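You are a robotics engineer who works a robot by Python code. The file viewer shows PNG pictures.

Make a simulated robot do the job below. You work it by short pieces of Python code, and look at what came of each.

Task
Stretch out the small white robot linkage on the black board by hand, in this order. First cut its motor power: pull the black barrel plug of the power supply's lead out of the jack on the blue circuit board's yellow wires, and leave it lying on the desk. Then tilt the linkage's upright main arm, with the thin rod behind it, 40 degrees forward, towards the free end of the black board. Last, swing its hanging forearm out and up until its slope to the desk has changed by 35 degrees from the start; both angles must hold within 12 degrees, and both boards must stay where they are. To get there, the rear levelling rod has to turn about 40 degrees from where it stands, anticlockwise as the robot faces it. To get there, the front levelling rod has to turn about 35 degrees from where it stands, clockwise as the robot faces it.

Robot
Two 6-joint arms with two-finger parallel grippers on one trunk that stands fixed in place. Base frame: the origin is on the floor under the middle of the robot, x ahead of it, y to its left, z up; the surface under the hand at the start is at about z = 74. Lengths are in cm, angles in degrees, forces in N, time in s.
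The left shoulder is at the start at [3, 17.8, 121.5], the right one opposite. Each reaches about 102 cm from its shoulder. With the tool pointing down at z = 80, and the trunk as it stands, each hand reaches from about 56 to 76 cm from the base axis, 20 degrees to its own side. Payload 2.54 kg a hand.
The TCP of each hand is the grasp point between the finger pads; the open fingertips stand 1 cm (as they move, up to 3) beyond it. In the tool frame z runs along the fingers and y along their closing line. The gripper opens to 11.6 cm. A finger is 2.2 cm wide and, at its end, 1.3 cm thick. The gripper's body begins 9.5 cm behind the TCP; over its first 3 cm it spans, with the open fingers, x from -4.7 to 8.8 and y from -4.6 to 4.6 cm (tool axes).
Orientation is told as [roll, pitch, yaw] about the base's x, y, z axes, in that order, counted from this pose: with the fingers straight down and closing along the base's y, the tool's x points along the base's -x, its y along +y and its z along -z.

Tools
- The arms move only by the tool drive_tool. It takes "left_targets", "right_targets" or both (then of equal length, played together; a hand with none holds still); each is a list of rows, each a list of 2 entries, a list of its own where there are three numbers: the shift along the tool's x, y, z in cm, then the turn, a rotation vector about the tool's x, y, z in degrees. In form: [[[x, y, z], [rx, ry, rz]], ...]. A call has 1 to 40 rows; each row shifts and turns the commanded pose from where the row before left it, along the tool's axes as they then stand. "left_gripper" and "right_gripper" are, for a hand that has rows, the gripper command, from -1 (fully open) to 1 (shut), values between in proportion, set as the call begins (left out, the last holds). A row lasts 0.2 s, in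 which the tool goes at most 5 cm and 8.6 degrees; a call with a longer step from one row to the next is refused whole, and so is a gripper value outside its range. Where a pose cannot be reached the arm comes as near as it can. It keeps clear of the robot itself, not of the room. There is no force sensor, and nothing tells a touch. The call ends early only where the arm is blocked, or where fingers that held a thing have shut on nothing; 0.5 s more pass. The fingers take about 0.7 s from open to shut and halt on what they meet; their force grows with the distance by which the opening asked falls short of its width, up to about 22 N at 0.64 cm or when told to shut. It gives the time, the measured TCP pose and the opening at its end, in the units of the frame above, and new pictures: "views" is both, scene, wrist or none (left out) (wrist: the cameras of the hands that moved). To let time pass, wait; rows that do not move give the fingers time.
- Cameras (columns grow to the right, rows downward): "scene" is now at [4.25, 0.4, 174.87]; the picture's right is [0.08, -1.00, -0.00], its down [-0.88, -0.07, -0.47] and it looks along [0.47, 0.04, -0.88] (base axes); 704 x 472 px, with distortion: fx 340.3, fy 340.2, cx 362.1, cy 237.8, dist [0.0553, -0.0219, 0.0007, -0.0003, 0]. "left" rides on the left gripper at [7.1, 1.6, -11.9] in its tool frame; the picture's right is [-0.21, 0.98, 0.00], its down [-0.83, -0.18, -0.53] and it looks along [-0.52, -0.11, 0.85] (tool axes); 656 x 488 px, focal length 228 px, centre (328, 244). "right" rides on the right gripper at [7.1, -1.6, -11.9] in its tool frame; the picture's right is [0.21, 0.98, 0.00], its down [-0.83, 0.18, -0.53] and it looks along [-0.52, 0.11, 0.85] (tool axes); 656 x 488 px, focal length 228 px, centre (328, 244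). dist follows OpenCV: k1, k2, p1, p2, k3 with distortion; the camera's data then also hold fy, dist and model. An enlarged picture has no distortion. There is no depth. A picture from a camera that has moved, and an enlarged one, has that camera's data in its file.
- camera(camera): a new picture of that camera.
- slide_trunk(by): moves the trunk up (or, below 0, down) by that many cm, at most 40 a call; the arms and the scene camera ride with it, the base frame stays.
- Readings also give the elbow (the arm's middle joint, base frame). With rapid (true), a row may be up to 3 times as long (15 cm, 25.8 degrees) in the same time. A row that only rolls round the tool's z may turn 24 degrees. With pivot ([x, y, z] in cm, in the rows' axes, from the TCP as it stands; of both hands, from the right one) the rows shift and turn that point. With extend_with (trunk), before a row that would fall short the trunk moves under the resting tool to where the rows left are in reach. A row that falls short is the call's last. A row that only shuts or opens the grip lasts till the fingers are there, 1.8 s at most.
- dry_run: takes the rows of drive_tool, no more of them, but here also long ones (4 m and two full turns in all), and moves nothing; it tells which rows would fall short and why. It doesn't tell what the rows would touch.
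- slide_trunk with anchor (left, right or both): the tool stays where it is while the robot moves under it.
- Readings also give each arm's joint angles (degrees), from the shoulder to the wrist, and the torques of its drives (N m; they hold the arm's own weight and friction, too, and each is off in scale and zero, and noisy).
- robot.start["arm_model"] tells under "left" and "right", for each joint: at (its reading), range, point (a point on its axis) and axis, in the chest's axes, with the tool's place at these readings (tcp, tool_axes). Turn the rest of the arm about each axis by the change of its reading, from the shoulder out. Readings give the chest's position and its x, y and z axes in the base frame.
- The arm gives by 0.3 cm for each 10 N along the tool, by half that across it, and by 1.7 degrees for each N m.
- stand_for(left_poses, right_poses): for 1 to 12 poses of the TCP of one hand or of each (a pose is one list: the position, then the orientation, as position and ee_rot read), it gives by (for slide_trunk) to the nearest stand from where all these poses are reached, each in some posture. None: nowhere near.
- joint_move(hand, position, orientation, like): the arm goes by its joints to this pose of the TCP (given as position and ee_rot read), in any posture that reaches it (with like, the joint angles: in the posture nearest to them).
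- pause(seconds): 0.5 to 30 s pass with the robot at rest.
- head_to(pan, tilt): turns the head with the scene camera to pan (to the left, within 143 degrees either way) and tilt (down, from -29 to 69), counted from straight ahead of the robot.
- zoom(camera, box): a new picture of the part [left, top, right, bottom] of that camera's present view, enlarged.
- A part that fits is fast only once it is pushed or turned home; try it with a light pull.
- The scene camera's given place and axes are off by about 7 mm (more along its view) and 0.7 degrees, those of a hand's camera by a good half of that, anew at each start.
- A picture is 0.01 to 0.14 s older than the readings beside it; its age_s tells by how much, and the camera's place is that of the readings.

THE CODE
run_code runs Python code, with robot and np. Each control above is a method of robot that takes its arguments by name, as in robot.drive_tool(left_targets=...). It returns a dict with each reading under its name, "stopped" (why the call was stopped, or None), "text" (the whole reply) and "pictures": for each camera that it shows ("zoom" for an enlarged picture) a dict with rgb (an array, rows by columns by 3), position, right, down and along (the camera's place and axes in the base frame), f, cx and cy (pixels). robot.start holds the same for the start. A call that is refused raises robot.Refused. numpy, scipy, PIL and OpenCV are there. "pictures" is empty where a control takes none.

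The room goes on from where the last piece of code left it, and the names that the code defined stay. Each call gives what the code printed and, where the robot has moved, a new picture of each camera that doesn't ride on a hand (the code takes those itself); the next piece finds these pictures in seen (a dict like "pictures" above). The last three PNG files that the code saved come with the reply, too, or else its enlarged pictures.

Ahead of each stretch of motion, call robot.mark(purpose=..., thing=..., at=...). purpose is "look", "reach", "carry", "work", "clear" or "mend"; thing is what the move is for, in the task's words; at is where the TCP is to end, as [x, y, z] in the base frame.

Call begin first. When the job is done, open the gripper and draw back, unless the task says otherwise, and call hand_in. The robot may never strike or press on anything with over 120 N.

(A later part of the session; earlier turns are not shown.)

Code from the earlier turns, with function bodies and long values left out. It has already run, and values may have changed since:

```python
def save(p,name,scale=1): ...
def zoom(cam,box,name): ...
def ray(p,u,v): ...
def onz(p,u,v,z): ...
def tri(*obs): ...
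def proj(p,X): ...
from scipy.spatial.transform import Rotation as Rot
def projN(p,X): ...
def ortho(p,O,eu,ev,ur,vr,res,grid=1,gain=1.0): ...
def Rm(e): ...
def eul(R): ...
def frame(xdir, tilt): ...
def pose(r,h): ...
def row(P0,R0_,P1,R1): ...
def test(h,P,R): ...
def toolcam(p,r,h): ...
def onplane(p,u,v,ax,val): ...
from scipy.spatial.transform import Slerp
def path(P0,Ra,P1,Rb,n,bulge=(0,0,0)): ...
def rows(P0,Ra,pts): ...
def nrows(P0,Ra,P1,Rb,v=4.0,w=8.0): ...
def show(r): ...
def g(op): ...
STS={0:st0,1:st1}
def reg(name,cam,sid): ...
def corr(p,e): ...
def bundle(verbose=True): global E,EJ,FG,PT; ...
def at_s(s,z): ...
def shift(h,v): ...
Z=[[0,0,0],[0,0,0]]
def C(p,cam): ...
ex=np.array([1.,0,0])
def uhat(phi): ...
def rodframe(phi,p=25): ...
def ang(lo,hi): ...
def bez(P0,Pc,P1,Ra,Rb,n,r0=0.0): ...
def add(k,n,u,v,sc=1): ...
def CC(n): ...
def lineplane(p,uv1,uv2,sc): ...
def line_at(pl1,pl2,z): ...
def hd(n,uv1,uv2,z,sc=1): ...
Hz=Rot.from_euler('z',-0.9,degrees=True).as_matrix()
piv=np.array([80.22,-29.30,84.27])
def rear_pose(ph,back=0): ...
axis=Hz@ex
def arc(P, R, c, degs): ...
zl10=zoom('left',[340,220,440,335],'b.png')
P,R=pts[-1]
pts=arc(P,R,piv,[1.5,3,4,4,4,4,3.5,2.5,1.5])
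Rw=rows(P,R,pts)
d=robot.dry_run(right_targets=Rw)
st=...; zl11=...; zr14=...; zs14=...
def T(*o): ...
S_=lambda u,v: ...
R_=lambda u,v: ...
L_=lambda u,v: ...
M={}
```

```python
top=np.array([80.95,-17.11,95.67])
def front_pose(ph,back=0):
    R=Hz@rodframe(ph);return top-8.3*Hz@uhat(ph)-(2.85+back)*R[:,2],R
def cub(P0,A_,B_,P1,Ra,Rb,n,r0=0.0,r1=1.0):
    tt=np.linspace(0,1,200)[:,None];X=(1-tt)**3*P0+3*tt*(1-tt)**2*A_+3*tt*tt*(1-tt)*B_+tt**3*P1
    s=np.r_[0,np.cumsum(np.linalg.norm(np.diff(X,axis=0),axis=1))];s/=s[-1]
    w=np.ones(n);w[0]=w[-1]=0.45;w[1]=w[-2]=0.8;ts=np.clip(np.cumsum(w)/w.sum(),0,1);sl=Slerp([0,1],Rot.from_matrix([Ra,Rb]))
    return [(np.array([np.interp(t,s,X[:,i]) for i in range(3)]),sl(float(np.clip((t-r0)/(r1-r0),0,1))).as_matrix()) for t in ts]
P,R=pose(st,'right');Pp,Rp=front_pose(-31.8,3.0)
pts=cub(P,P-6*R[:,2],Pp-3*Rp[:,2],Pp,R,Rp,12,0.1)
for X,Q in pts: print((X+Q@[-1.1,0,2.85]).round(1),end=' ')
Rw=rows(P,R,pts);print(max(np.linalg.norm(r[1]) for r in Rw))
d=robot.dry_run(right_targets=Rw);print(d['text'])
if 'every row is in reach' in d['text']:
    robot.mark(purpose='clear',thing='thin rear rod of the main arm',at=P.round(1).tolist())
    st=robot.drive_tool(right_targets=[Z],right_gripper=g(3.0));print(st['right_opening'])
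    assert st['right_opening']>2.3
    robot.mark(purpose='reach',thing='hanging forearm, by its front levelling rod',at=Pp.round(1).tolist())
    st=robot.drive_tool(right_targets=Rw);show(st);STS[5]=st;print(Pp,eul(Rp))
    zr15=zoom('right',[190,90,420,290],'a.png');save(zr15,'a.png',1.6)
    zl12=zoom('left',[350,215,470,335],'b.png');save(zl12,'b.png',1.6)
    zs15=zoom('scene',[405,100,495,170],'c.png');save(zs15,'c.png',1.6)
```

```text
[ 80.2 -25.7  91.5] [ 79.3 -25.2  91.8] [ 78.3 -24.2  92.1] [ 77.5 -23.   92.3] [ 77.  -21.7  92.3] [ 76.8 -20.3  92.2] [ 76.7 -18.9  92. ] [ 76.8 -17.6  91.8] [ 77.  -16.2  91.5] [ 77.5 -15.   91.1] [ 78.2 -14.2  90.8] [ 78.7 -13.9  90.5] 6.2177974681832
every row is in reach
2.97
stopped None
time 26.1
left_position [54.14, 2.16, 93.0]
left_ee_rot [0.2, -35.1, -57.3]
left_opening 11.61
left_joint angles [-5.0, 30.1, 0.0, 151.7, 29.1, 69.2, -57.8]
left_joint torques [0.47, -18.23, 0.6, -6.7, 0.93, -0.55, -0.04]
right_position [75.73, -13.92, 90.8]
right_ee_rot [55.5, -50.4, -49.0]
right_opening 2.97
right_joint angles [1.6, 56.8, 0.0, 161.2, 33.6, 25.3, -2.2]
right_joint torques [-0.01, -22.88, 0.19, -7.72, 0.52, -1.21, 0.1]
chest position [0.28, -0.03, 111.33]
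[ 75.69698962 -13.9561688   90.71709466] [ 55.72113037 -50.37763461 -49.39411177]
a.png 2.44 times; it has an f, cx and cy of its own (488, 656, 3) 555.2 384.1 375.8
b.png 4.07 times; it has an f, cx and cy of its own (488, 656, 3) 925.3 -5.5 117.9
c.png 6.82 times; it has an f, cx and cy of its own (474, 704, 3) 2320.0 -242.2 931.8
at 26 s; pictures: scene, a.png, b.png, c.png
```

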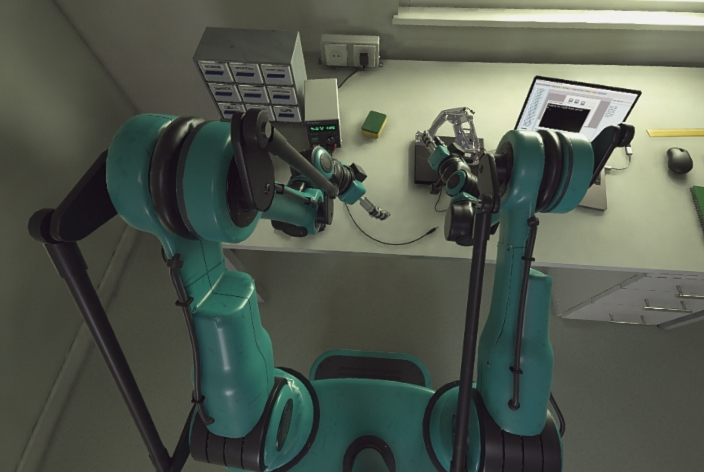

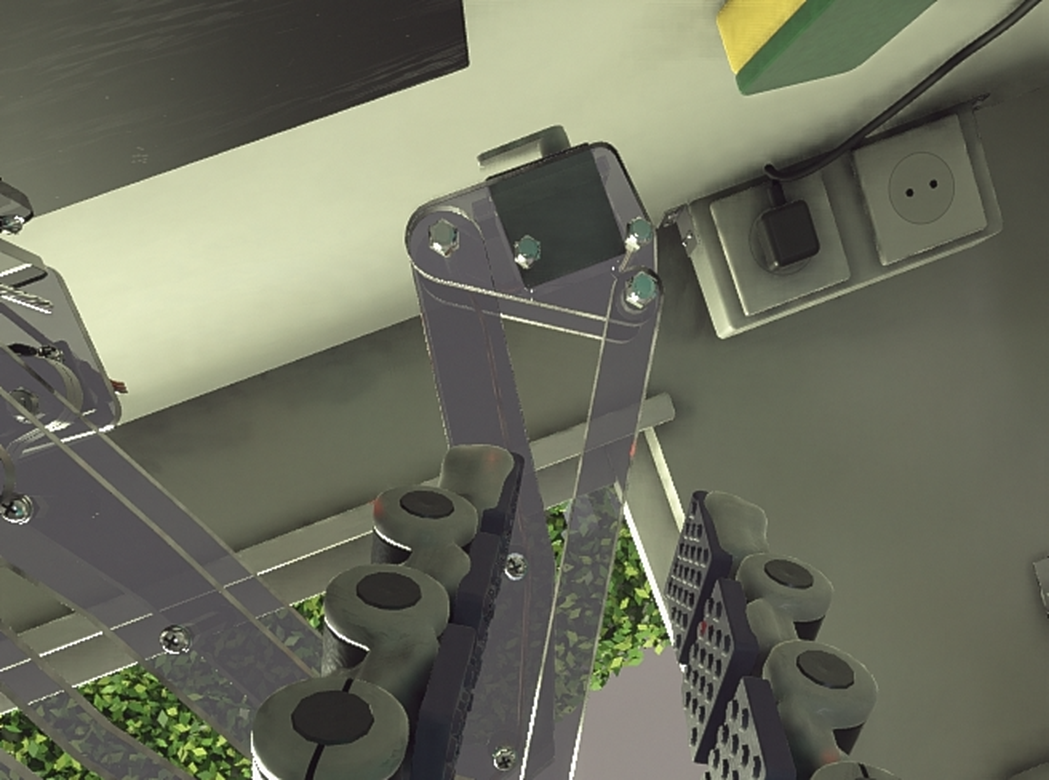

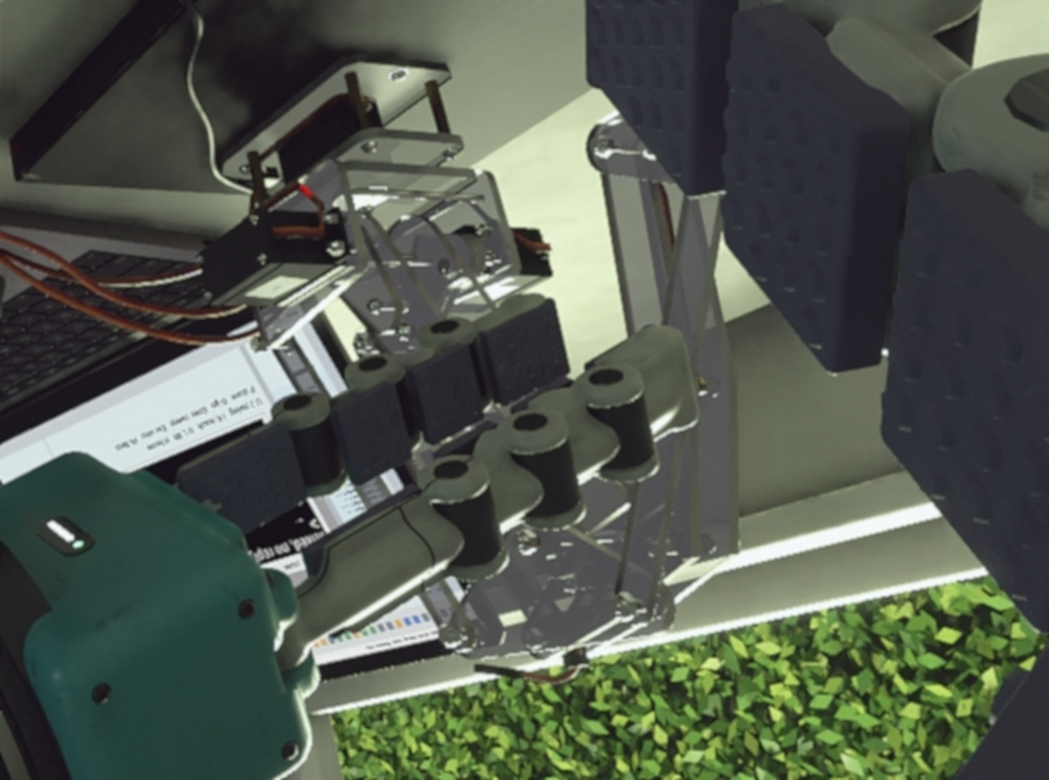

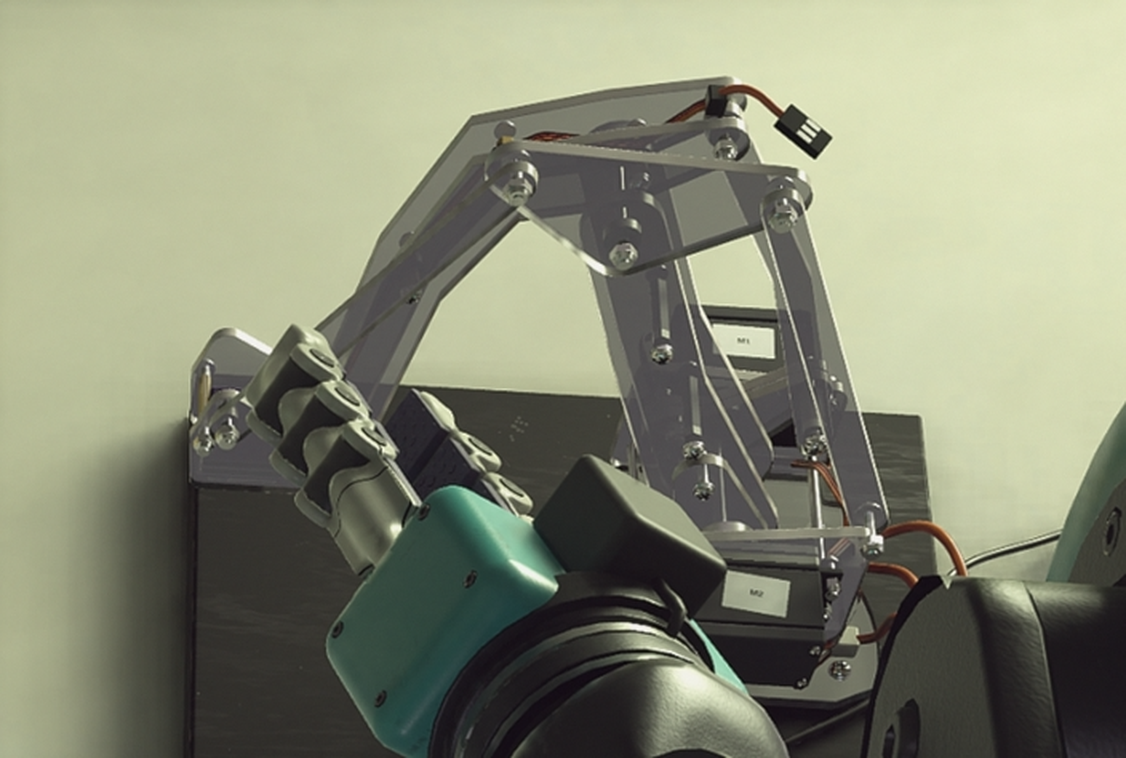

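```python
Q_=lambda u,v:(zr15,'right',u,v,1.6)
for k,o in {'wrist_front':[S_(226,438),R_(805,641),Q_(643,287)],'wrist_rear':[S_(330,484),R_(766,508),L_(600,150),Q_(441,235)],'fore_screw':[S_(415,296),R_(582,655),Q_(514,566)],'main_screw':[S_(660,355),R_(439,492),L_(463,420),Q_(173,641)]}.items(): print(k,T(*o))
for nm,e1,e2 in [('front edge',((653,330),(571,775)),((770,662),(530,768))),('back edge',((607,330),(521,775)),((750,641),(510,746)))]:
    A_=lineplane(C(zr15,'right'),*e1,1.6);B_=lineplane(C(zr14,'right'),*e2,1.6);print(nm,[line_at(A_,B_,z) for z in (87,88.6,91,94)])
A_=lineplane(C(zr15,'right'),(653,330),(571,775),1.6);B_=lineplane(C(zs14,'scene'),(232,402),(480,187),1.6);print([line_at(A_,B_,z) for z in (87,88.6,91,94)])
print(top-8.3*Hz@uhat(-31.8))
```

```text
wrist_front (array([ 80.5 , -10.91,  85.78]), [0.06, 0.05, 0.1])
wrist_rear (array([ 81.09, -14.27,  83.44]), [0.03, 0.06, 0.07, 0.07])
fore_screw (array([ 81.69, -15.41,  90.2 ]), [0.1, 0.02, 0.12])
main_screw (array([ 81.  , -22.42,  89.07]), [0.04, 0.05, 0.06, 0.05])
front edge [array([ 80.99, -11.05,  87.  ]), array([ 80.91, -12.02,  88.6 ]), array([ 80.79, -13.47,  91.  ]), array([ 80.63, -15.28,  94.  ])]
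back edge [array([ 80.91, -12.16,  87.  ]), array([ 80.79, -13.16,  88.6 ]), array([ 80.61, -14.65,  91.  ]), array([ 80.39, -16.52,  94.  ])]
[array([ 80.78, -11.08,  87.  ]), array([ 80.67, -12.05,  88.6 ]), array([ 80.51, -13.5 ,  91.  ]), array([ 80.3 , -15.32,  94.  ])]
[ 81.01869961 -12.73680647  88.61589065]
at 26 s; pictures: none, as the robot has not moved
```

```python
top=np.array([81.12,-16.99,95.66])
Pg,Rg=front_pose(-31.6)
robot.mark(purpose='reach',thing='hanging forearm, by its front levelling rod',at=Pg.round(1).tolist())
st=robot.drive_tool(right_targets=rows(*pose(st,'right'),path(*pose(st,'right'),Pg,Rg,5)))
P,R=pose(st,'right');e=R.T@(Pg-P);print(st['stopped'],P,'err tool',e)
if st['stopped'] is None and np.abs(e).max()<0.3:
    st=robot.drive_tool(right_targets=[Z],right_gripper=g(0.62))
show(st)
zr16=zoom('right',[190,90,420,290],'a.png')
zl13=zoom('left',[350,215,470,335],'b.png')
zs16=zoom('scene',[405,100,495,170],'c.png');save(zs16,'c.png',1.6)
```

```text
None [ 78.56 -13.22  89.52] err tool [-0.09521602  0.04062906 -0.00475533]
stopped None
time 28.7
left_position [53.99, 2.1, 93.04]
left_ee_rot [0.2, -35.1, -57.3]
left_opening 11.61
left_joint angles [-5.0, 30.1, 0.0, 151.7, 29.1, 69.2, -57.8]
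left_joint torques [0.38, -18.39, 0.73, -6.79, 0.86, -0.57, -0.02]
right_position [78.55, -13.24, 89.53]
right_ee_rot [55.9, -50.7, -49.3]
right_opening 1.1
right_joint angles [0.7, 60.6, 0.0, 158.4, 32.5, 24.5, -1.0]
right_joint torques [0.88, -24.34, 0.32, -8.15, 0.47, -1.31, 0.09]
chest position [0.26, -0.07, 111.28]
a.png 2.44 times; it has an f, cx and cy of its own (488, 656, 3) 555.2 384.1 375.8
b.png 4.07 times; it has an f, cx and cy of its own (488, 656, 3) 925.3 -5.5 117.9
c.png 6.82 times; it has an f, cx and cy of its own (474, 704, 3) 2320.0 -242.2 931.8
at 29 s; pictures: scene, a.png, b.png, c.png
```

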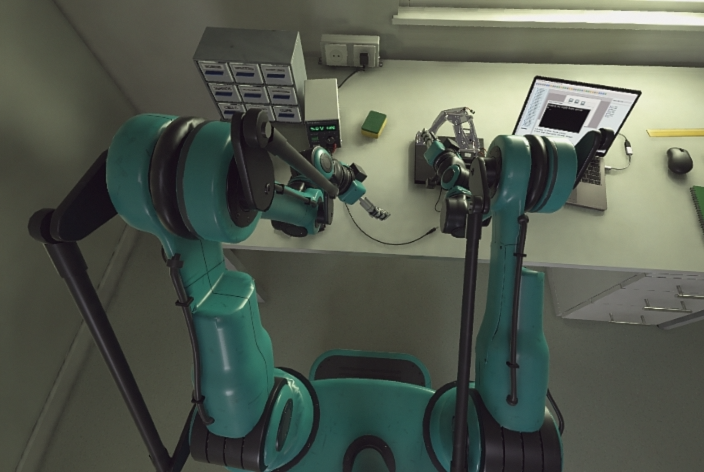

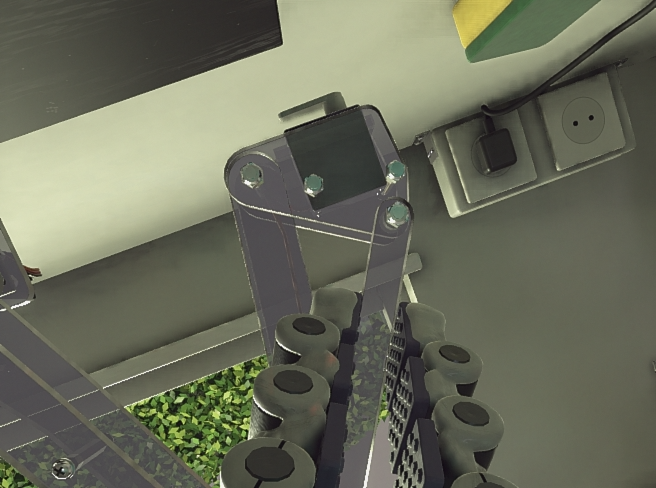

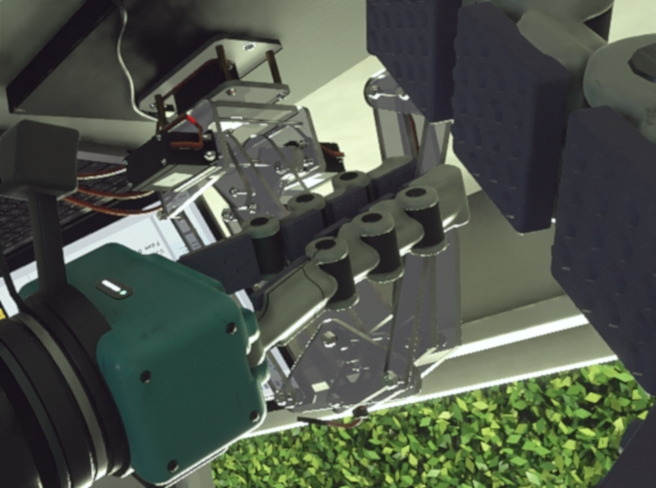

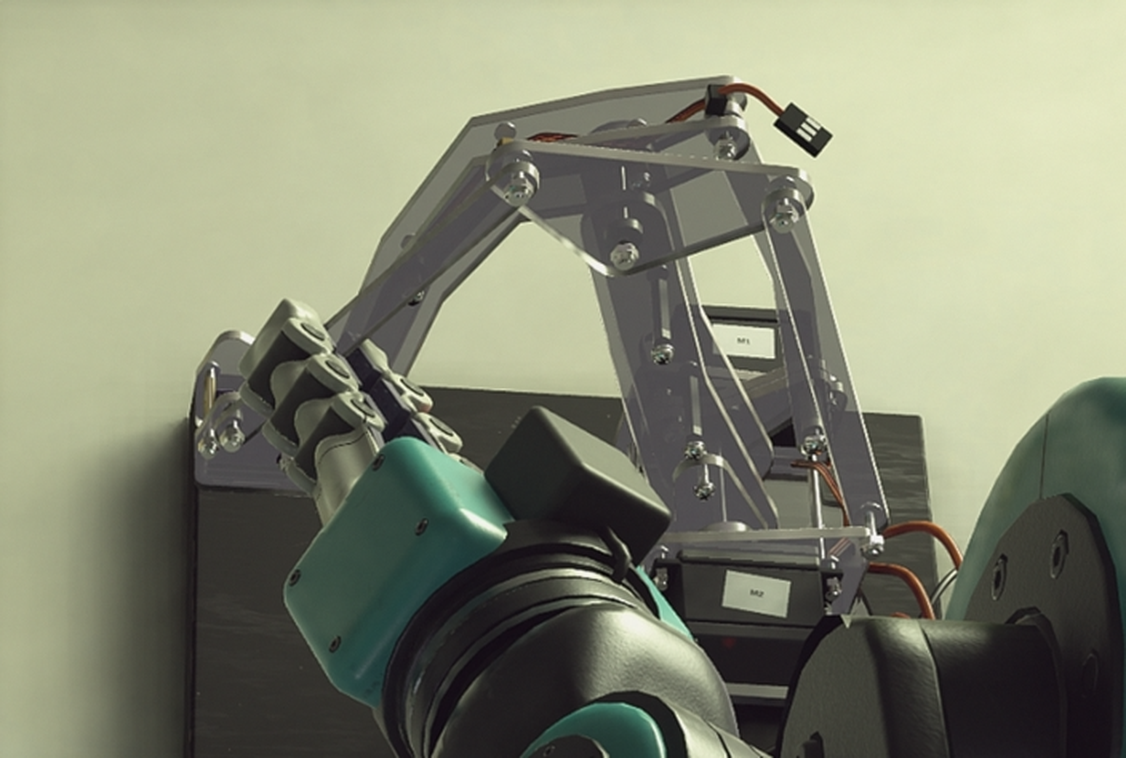

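```python
P,R=pose(st,'right');pts=arc(P,R,top,-np.array([1,2,3,4,4,4,4,4,4,3,2,1.3]));Rw=rows(P,R,pts)
d=robot.dry_run(right_targets=Rw);print(d['text'])
if 'every row is in reach' in d['text']:
    robot.mark(purpose='work',thing='hanging forearm: swing 35 degrees out and up',at=pts[-1][0].round(1).tolist())
    st=robot.drive_tool(right_targets=Rw);show(st);print(pts[-1][0],eul(pts[-1][1]))
    zr17=zoom('right',[130,110,420,360],'a.png');save(zr17,'a.png',1.6)
    zl14=zoom('left',[350,215,490,335],'b.png');save(zl14,'b.png',1.6)
    zs17=zoom('scene',[400,100,490,170],'c.png');save(zs17,'c.png',1.6)
```

```text
every row is in reach
stopped None
time 31.7
left_position [53.99, 2.1, 93.04]
left_ee_rot [0.2, -35.1, -57.3]
left_opening 11.61
left_joint angles [-5.0, 30.1, 0.0, 151.7, 29.1, 69.2, -57.8]
left_joint torques [0.57, -18.15, 0.63, -6.65, 0.88, -0.57, -0.04]
right_position [78.58, -10.41, 92.82]
right_ee_rot [80.2, -20.2, -64.3]
right_opening 1.1
right_joint angles [1.9, 62.7, 0.0, 159.6, 69.0, 25.7, -1.5]
right_joint torques [1.53, -23.21, 0.4, -7.9, 1.02, -0.45, 0.25]
chest position [0.26, -0.07, 111.28]
[ 78.59569566 -10.33116302  92.9155369 ] [ 80.63862228 -20.07549339 -64.3024287 ]
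a.png 1.95 times; it has an f, cx and cy of its own (488, 656, 3) 444.1 431.5 261.6
b.png 4.07 times; it has an f, cx and cy of its own (488, 656, 3) 925.3 -46.1 117.9
c.png 6.82 times; it has an f, cx and cy of its own (474, 704, 3) 2320.0 -208.6 932.4
at 32 s; pictures: scene, a.png, b.png, c.png
```

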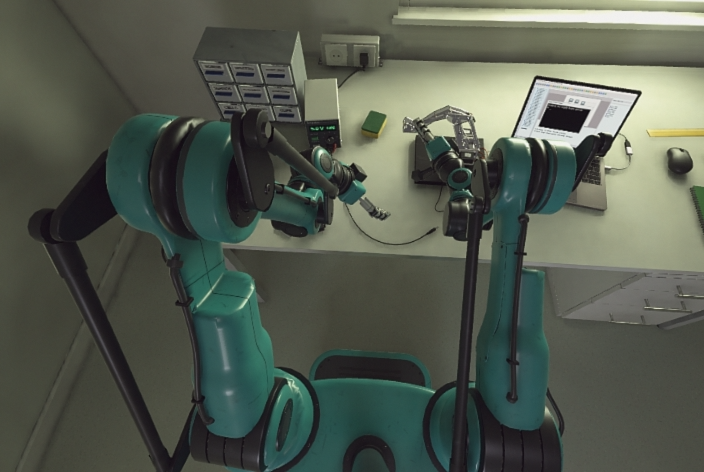

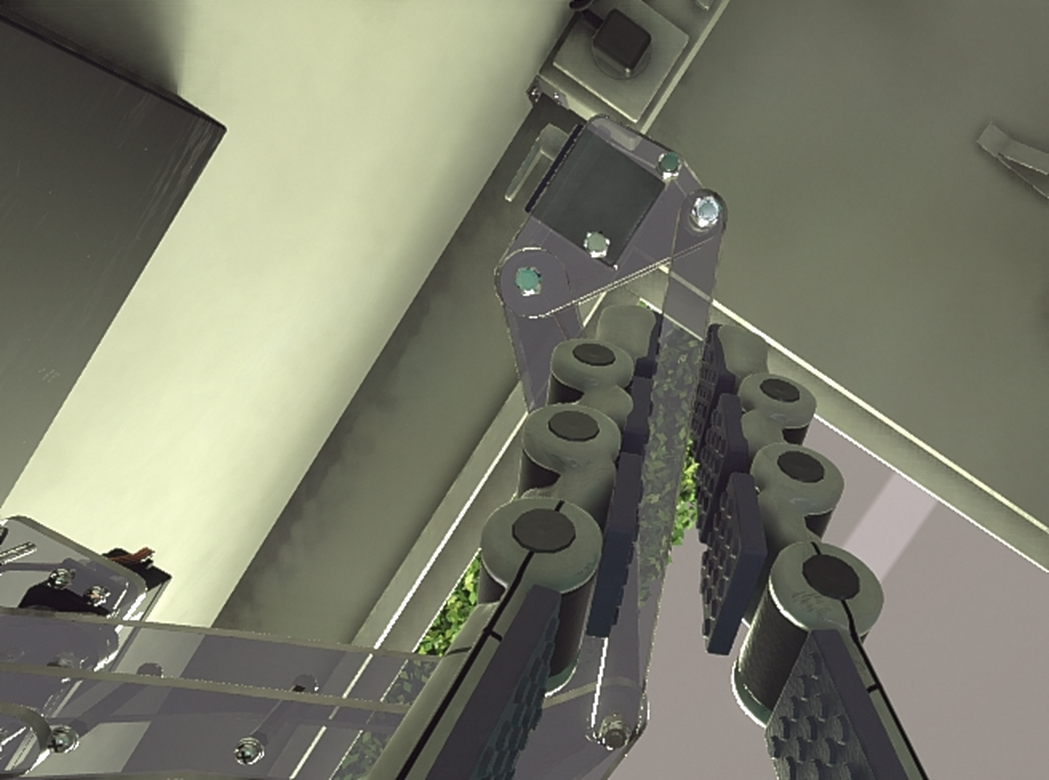

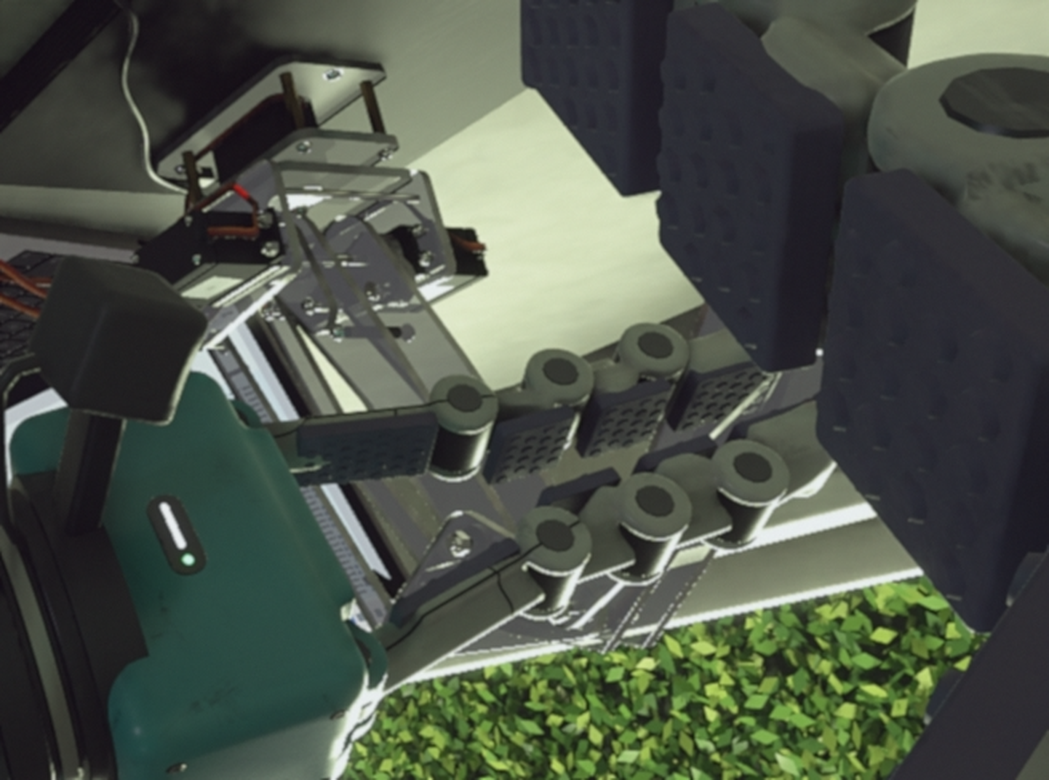

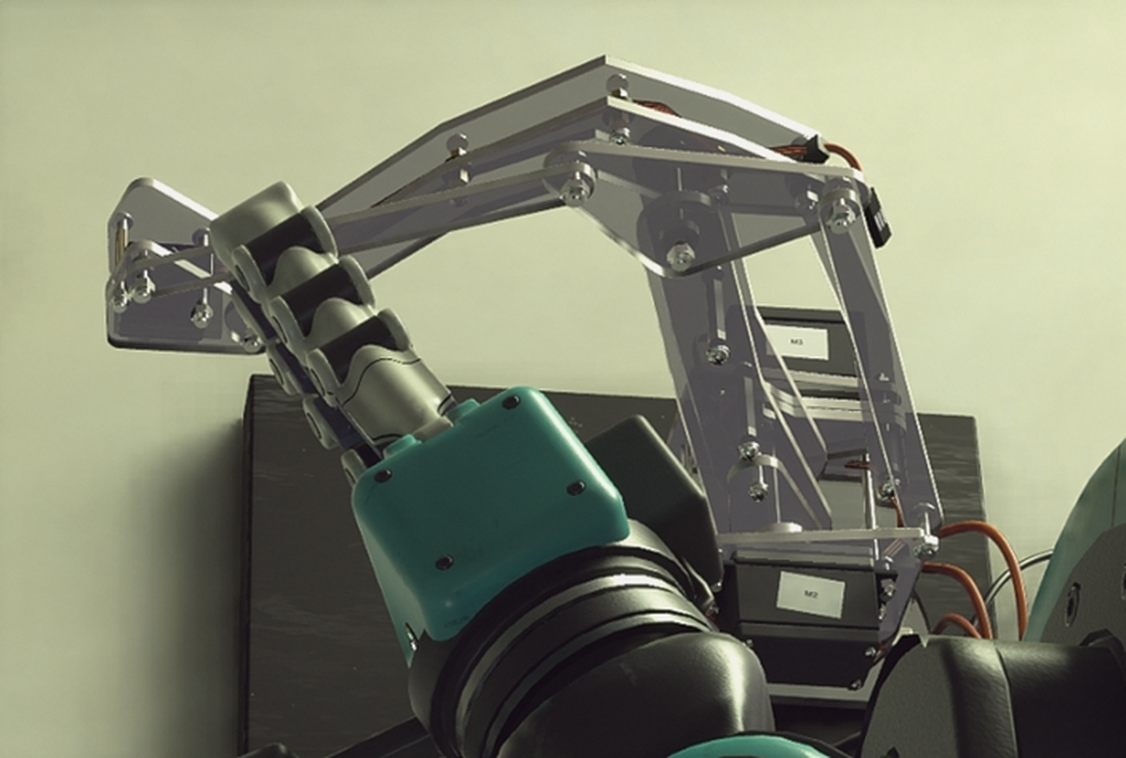

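```python
S_=lambda u,v:(zs17,'scene',u,v,1.6);R_=lambda u,v:(zr17,'right',u,v,1.6)
M2={}
for k,o in {'tri_front':[S_(574,191),R_(612,735)],'wrist_front':[S_(141,290),R_(708,209)],'wrist_rear':[S_(252,343),R_(527,279)],'main_screw':[S_(717,355),R_(246,752)]}.items():
    M2[k],e=T(*o);print(k,M2[k],e)
an=ang(M2['wrist_front'],M2['tri_front']);print(an,'change',an[0]+31.8)
if abs(an[0]+31.8+35)<3:
    robot.mark(purpose='clear',thing='forearm',at=pose(st,'right')[0].round(1).tolist())
    st=robot.drive_tool(right_targets=[Z],right_gripper=g(3.0));print(st['right_opening'])
    zr18=zoom('right',[130,110,420,360],'a.png')
    zs18=zoom('scene',[400,100,490,170],'c.png');save(zs18,'c.png',1.6)
```

```text
tri_front [ 79.72 -17.09  95.82] [0.01, 0.01]
wrist_front [80.28 -6.42 91.3 ] [0.01, 0.01]
wrist_rear [80.95 -9.73 88.88] [0.01, 0.01]
main_screw [ 80.93 -22.38  89.22] [0.03, 0.03]
(-67.0, 11.59) change -35.2
2.99
a.png 1.95 times; it has an f, cx and cy of its own (488, 656, 3) 444.1 431.5 261.6
c.png 6.82 times; it has an f, cx and cy of its own (474, 704, 3) 2320.0 -208.6 932.4
at 32 s; pictures: scene, a.png, c.png
```

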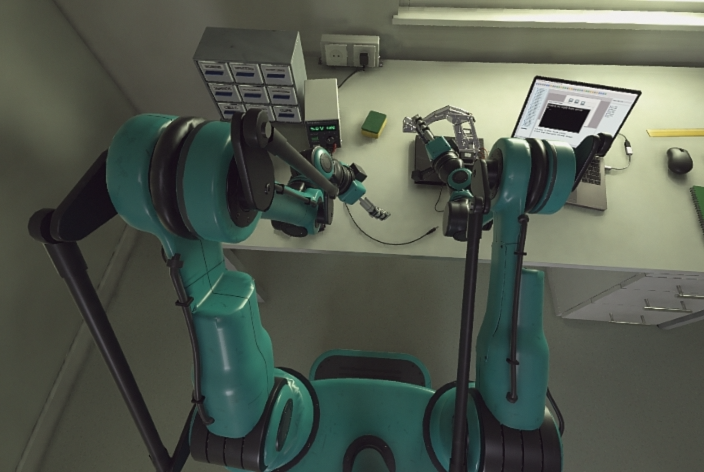

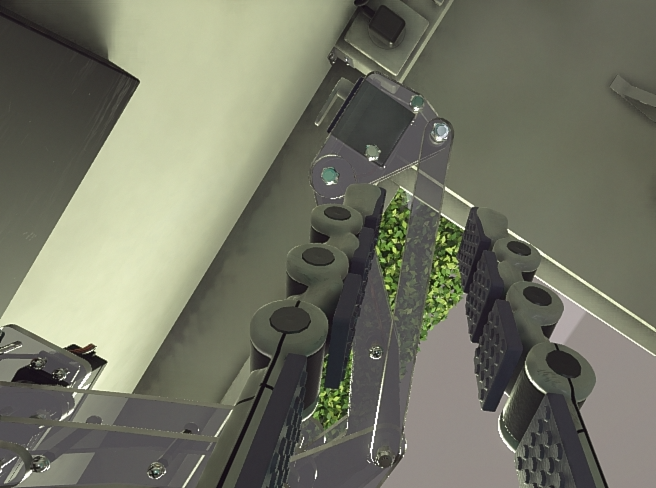

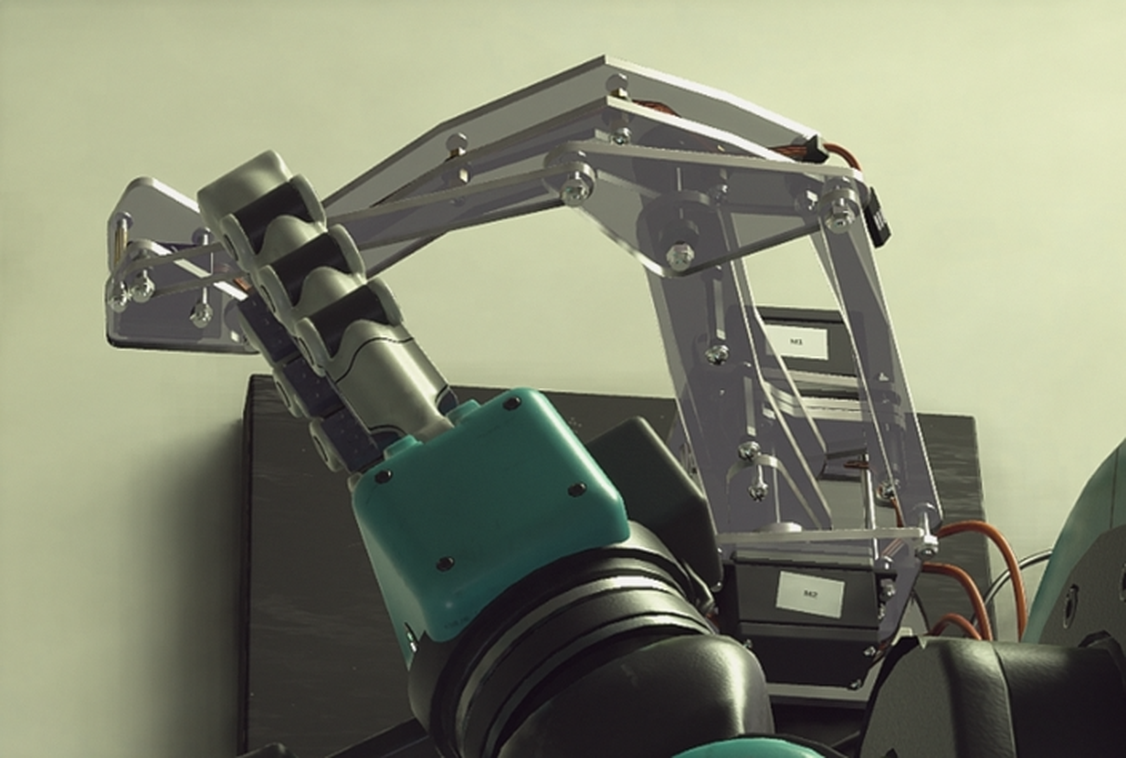

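```python
P,R=pose(st,'right');P1=P-3.5*R[:,2];P2=P1+np.array([-7,-3,8.])
r1=rows(P,R,path(P,R,P1,R,3));r2=rows(P1,R,path(P1,R,P2,R,6))
d=robot.dry_run(right_targets=r1+r2);print(d['text'])
if 'every row is in reach' in d['text']:
    robot.mark(purpose='clear',thing='robot linkage',at=P2.round(1).tolist())
    st=robot.drive_tool(right_targets=r1)
    st=robot.drive_tool(right_targets=r2,right_gripper=-1,views='wrist');show(st)
    zr19=zoom('right',[130,60,420,380],'a.png');save(zr19,'a.png',1.6)
    zl19=zoom('left',[240,150,460,340],'b.png');save(zl19,'b.png',1.6)
    zs19=zoom('scene',[400,100,490,170],'c.png');save(zs19,'c.png',1.6)
```

```text
every row is in reach
stopped None
time 35.2
left_position [53.97, 2.08, 93.04]
left_ee_rot [0.2, -35.1, -57.3]
left_opening 11.61
left_joint angles [-5.0, 30.2, 0.0, 151.7, 29.1, 69.2, -57.8]
left_joint torques [0.34, -18.06, 0.65, -6.96, 0.83, -0.62, 0.02]
right_position [68.16, -14.6, 101.67]
right_ee_rot [80.6, -20.1, -64.5]
right_opening 11.59
right_joint angles [7.9, 43.6, 0.0, 164.8, 73.0, 31.3, -5.7]
right_joint torques [1.03, -18.82, 0.6, -7.11, 1.12, -0.24, 0.07]
chest position [0.32, -0.17, 111.31]
a.png 1.53 times; it has an f, cx and cy of its own (488, 656, 3) 347.0 408.8 280.6
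b.png 2.57 times; it has an f, cx and cy of its own (488, 656, 3) 584.4 271.5 241.4
c.png 6.82 times; it has an f, cx and cy of its own (474, 704, 3) 2320.0 -208.6 932.4
at 35 s; pictures: scene, a.png, b.png, c.png
```

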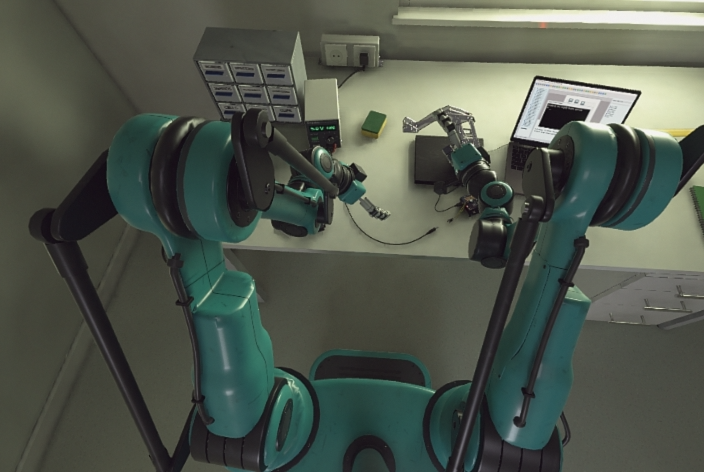

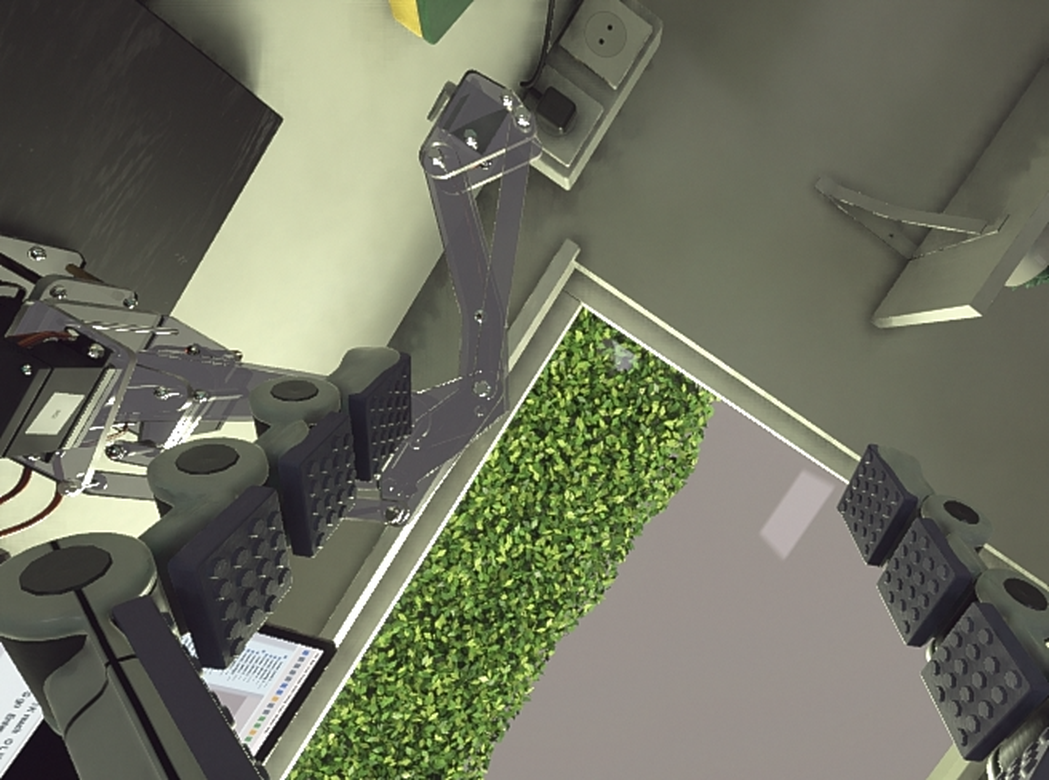

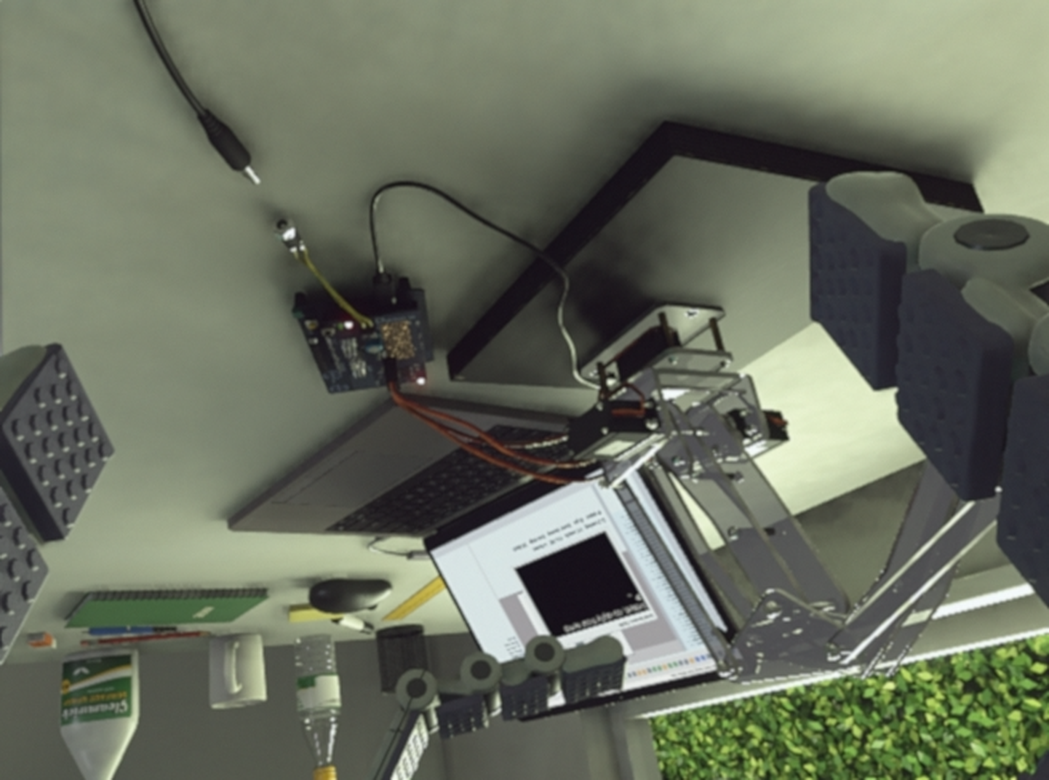

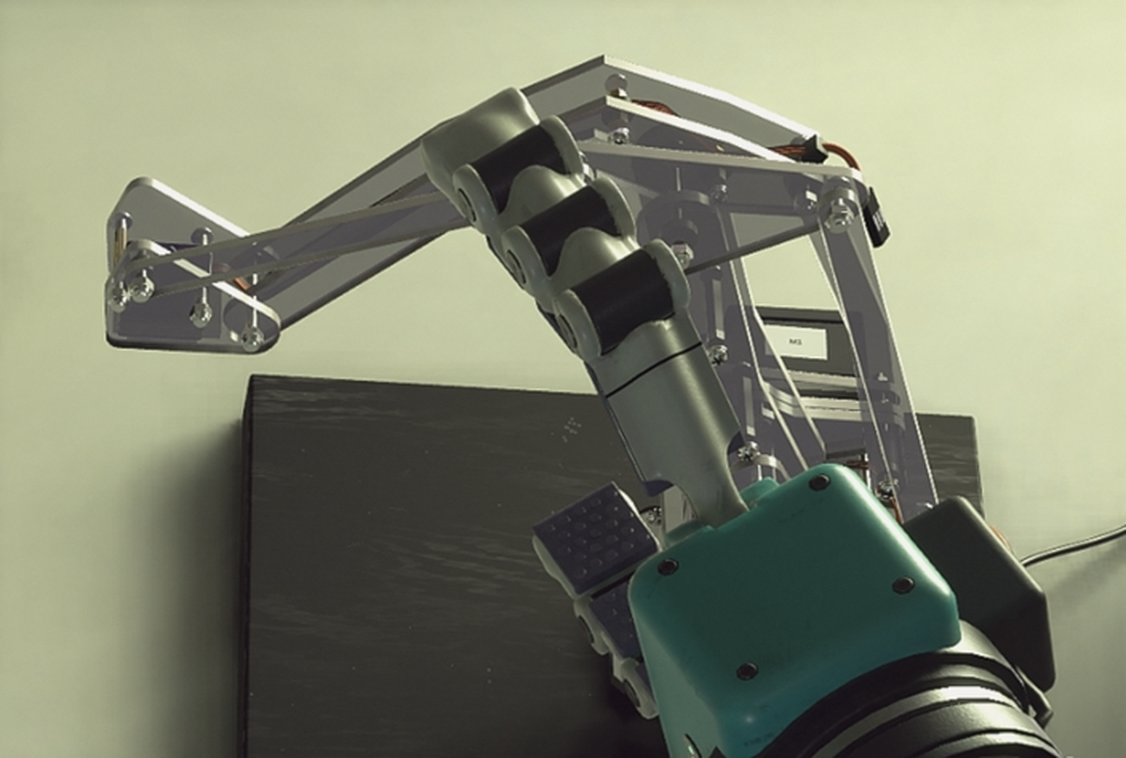

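```python
S_=lambda u,v:(zs19,'scene',u,v,1.6);R_=lambda u,v:(zr19,'right',u,v,1.6);L_=lambda u,v:(zl19,'left',u,v,1.6)
M3={}
for k,o in {'rear_low':[R_(68,487),L_(605,482)],'tri_rear':[S_(840,217),R_(395,515),L_(723,667)],'tri_front':[R_(482,387),L_(832,650)],'wrist_front':[S_(141,290),R_(522,119)],'bb_farleft':[S_(252,376),R_(282,119)]}.items():
    M3[k],e=T(*o);print(k,M3[k],e,(M3[k]-PT[k]).round(2))
print('main',ang(M3['rear_low'],M3['tri_rear'])[0]+13.0,'forearm',ang(M3['wrist_front'],M3['tri_front'])[0]+31.8)
print('blue board LEDs',onz(C(zl19,'left'),348/1.6,325/1.6,PT['red'][2])-PT['red'],onz(C(zl19,'left'),421/1.6,380/1.6,PT['green2'][2])-PT['green2'])
```

```text
rear_low [ 79.39 -29.88  83.93] [0.07, 0.07] [ 0.55 -0.61 -0.34]
tri_rear [ 79.68 -24.05  95.41] [0.05, 0.2, 0.16] [ 0.43  8.03 -1.02]
tri_front [ 79.92 -17.21  95.74] [0.09, 0.09] [ 0.34  8.05 -0.91]
wrist_front [80.41 -6.6  91.3 ] [0.16, 0.16] [ 0.24 12.54  4.42]
bb_farleft [ 92.92 -11.7   75.69] [0.12, 0.12] [ 0.22 -0.12 -0.25]
main 39.9 forearm -35.5
blue board LEDs [-0.11830792  0.14446997  0.        ] [-0.16024082  0.03711942  0.        ]
at 35 s; pictures: none, as the robot has not moved
```

Request:
hand_in()

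```text
Handed in.
```

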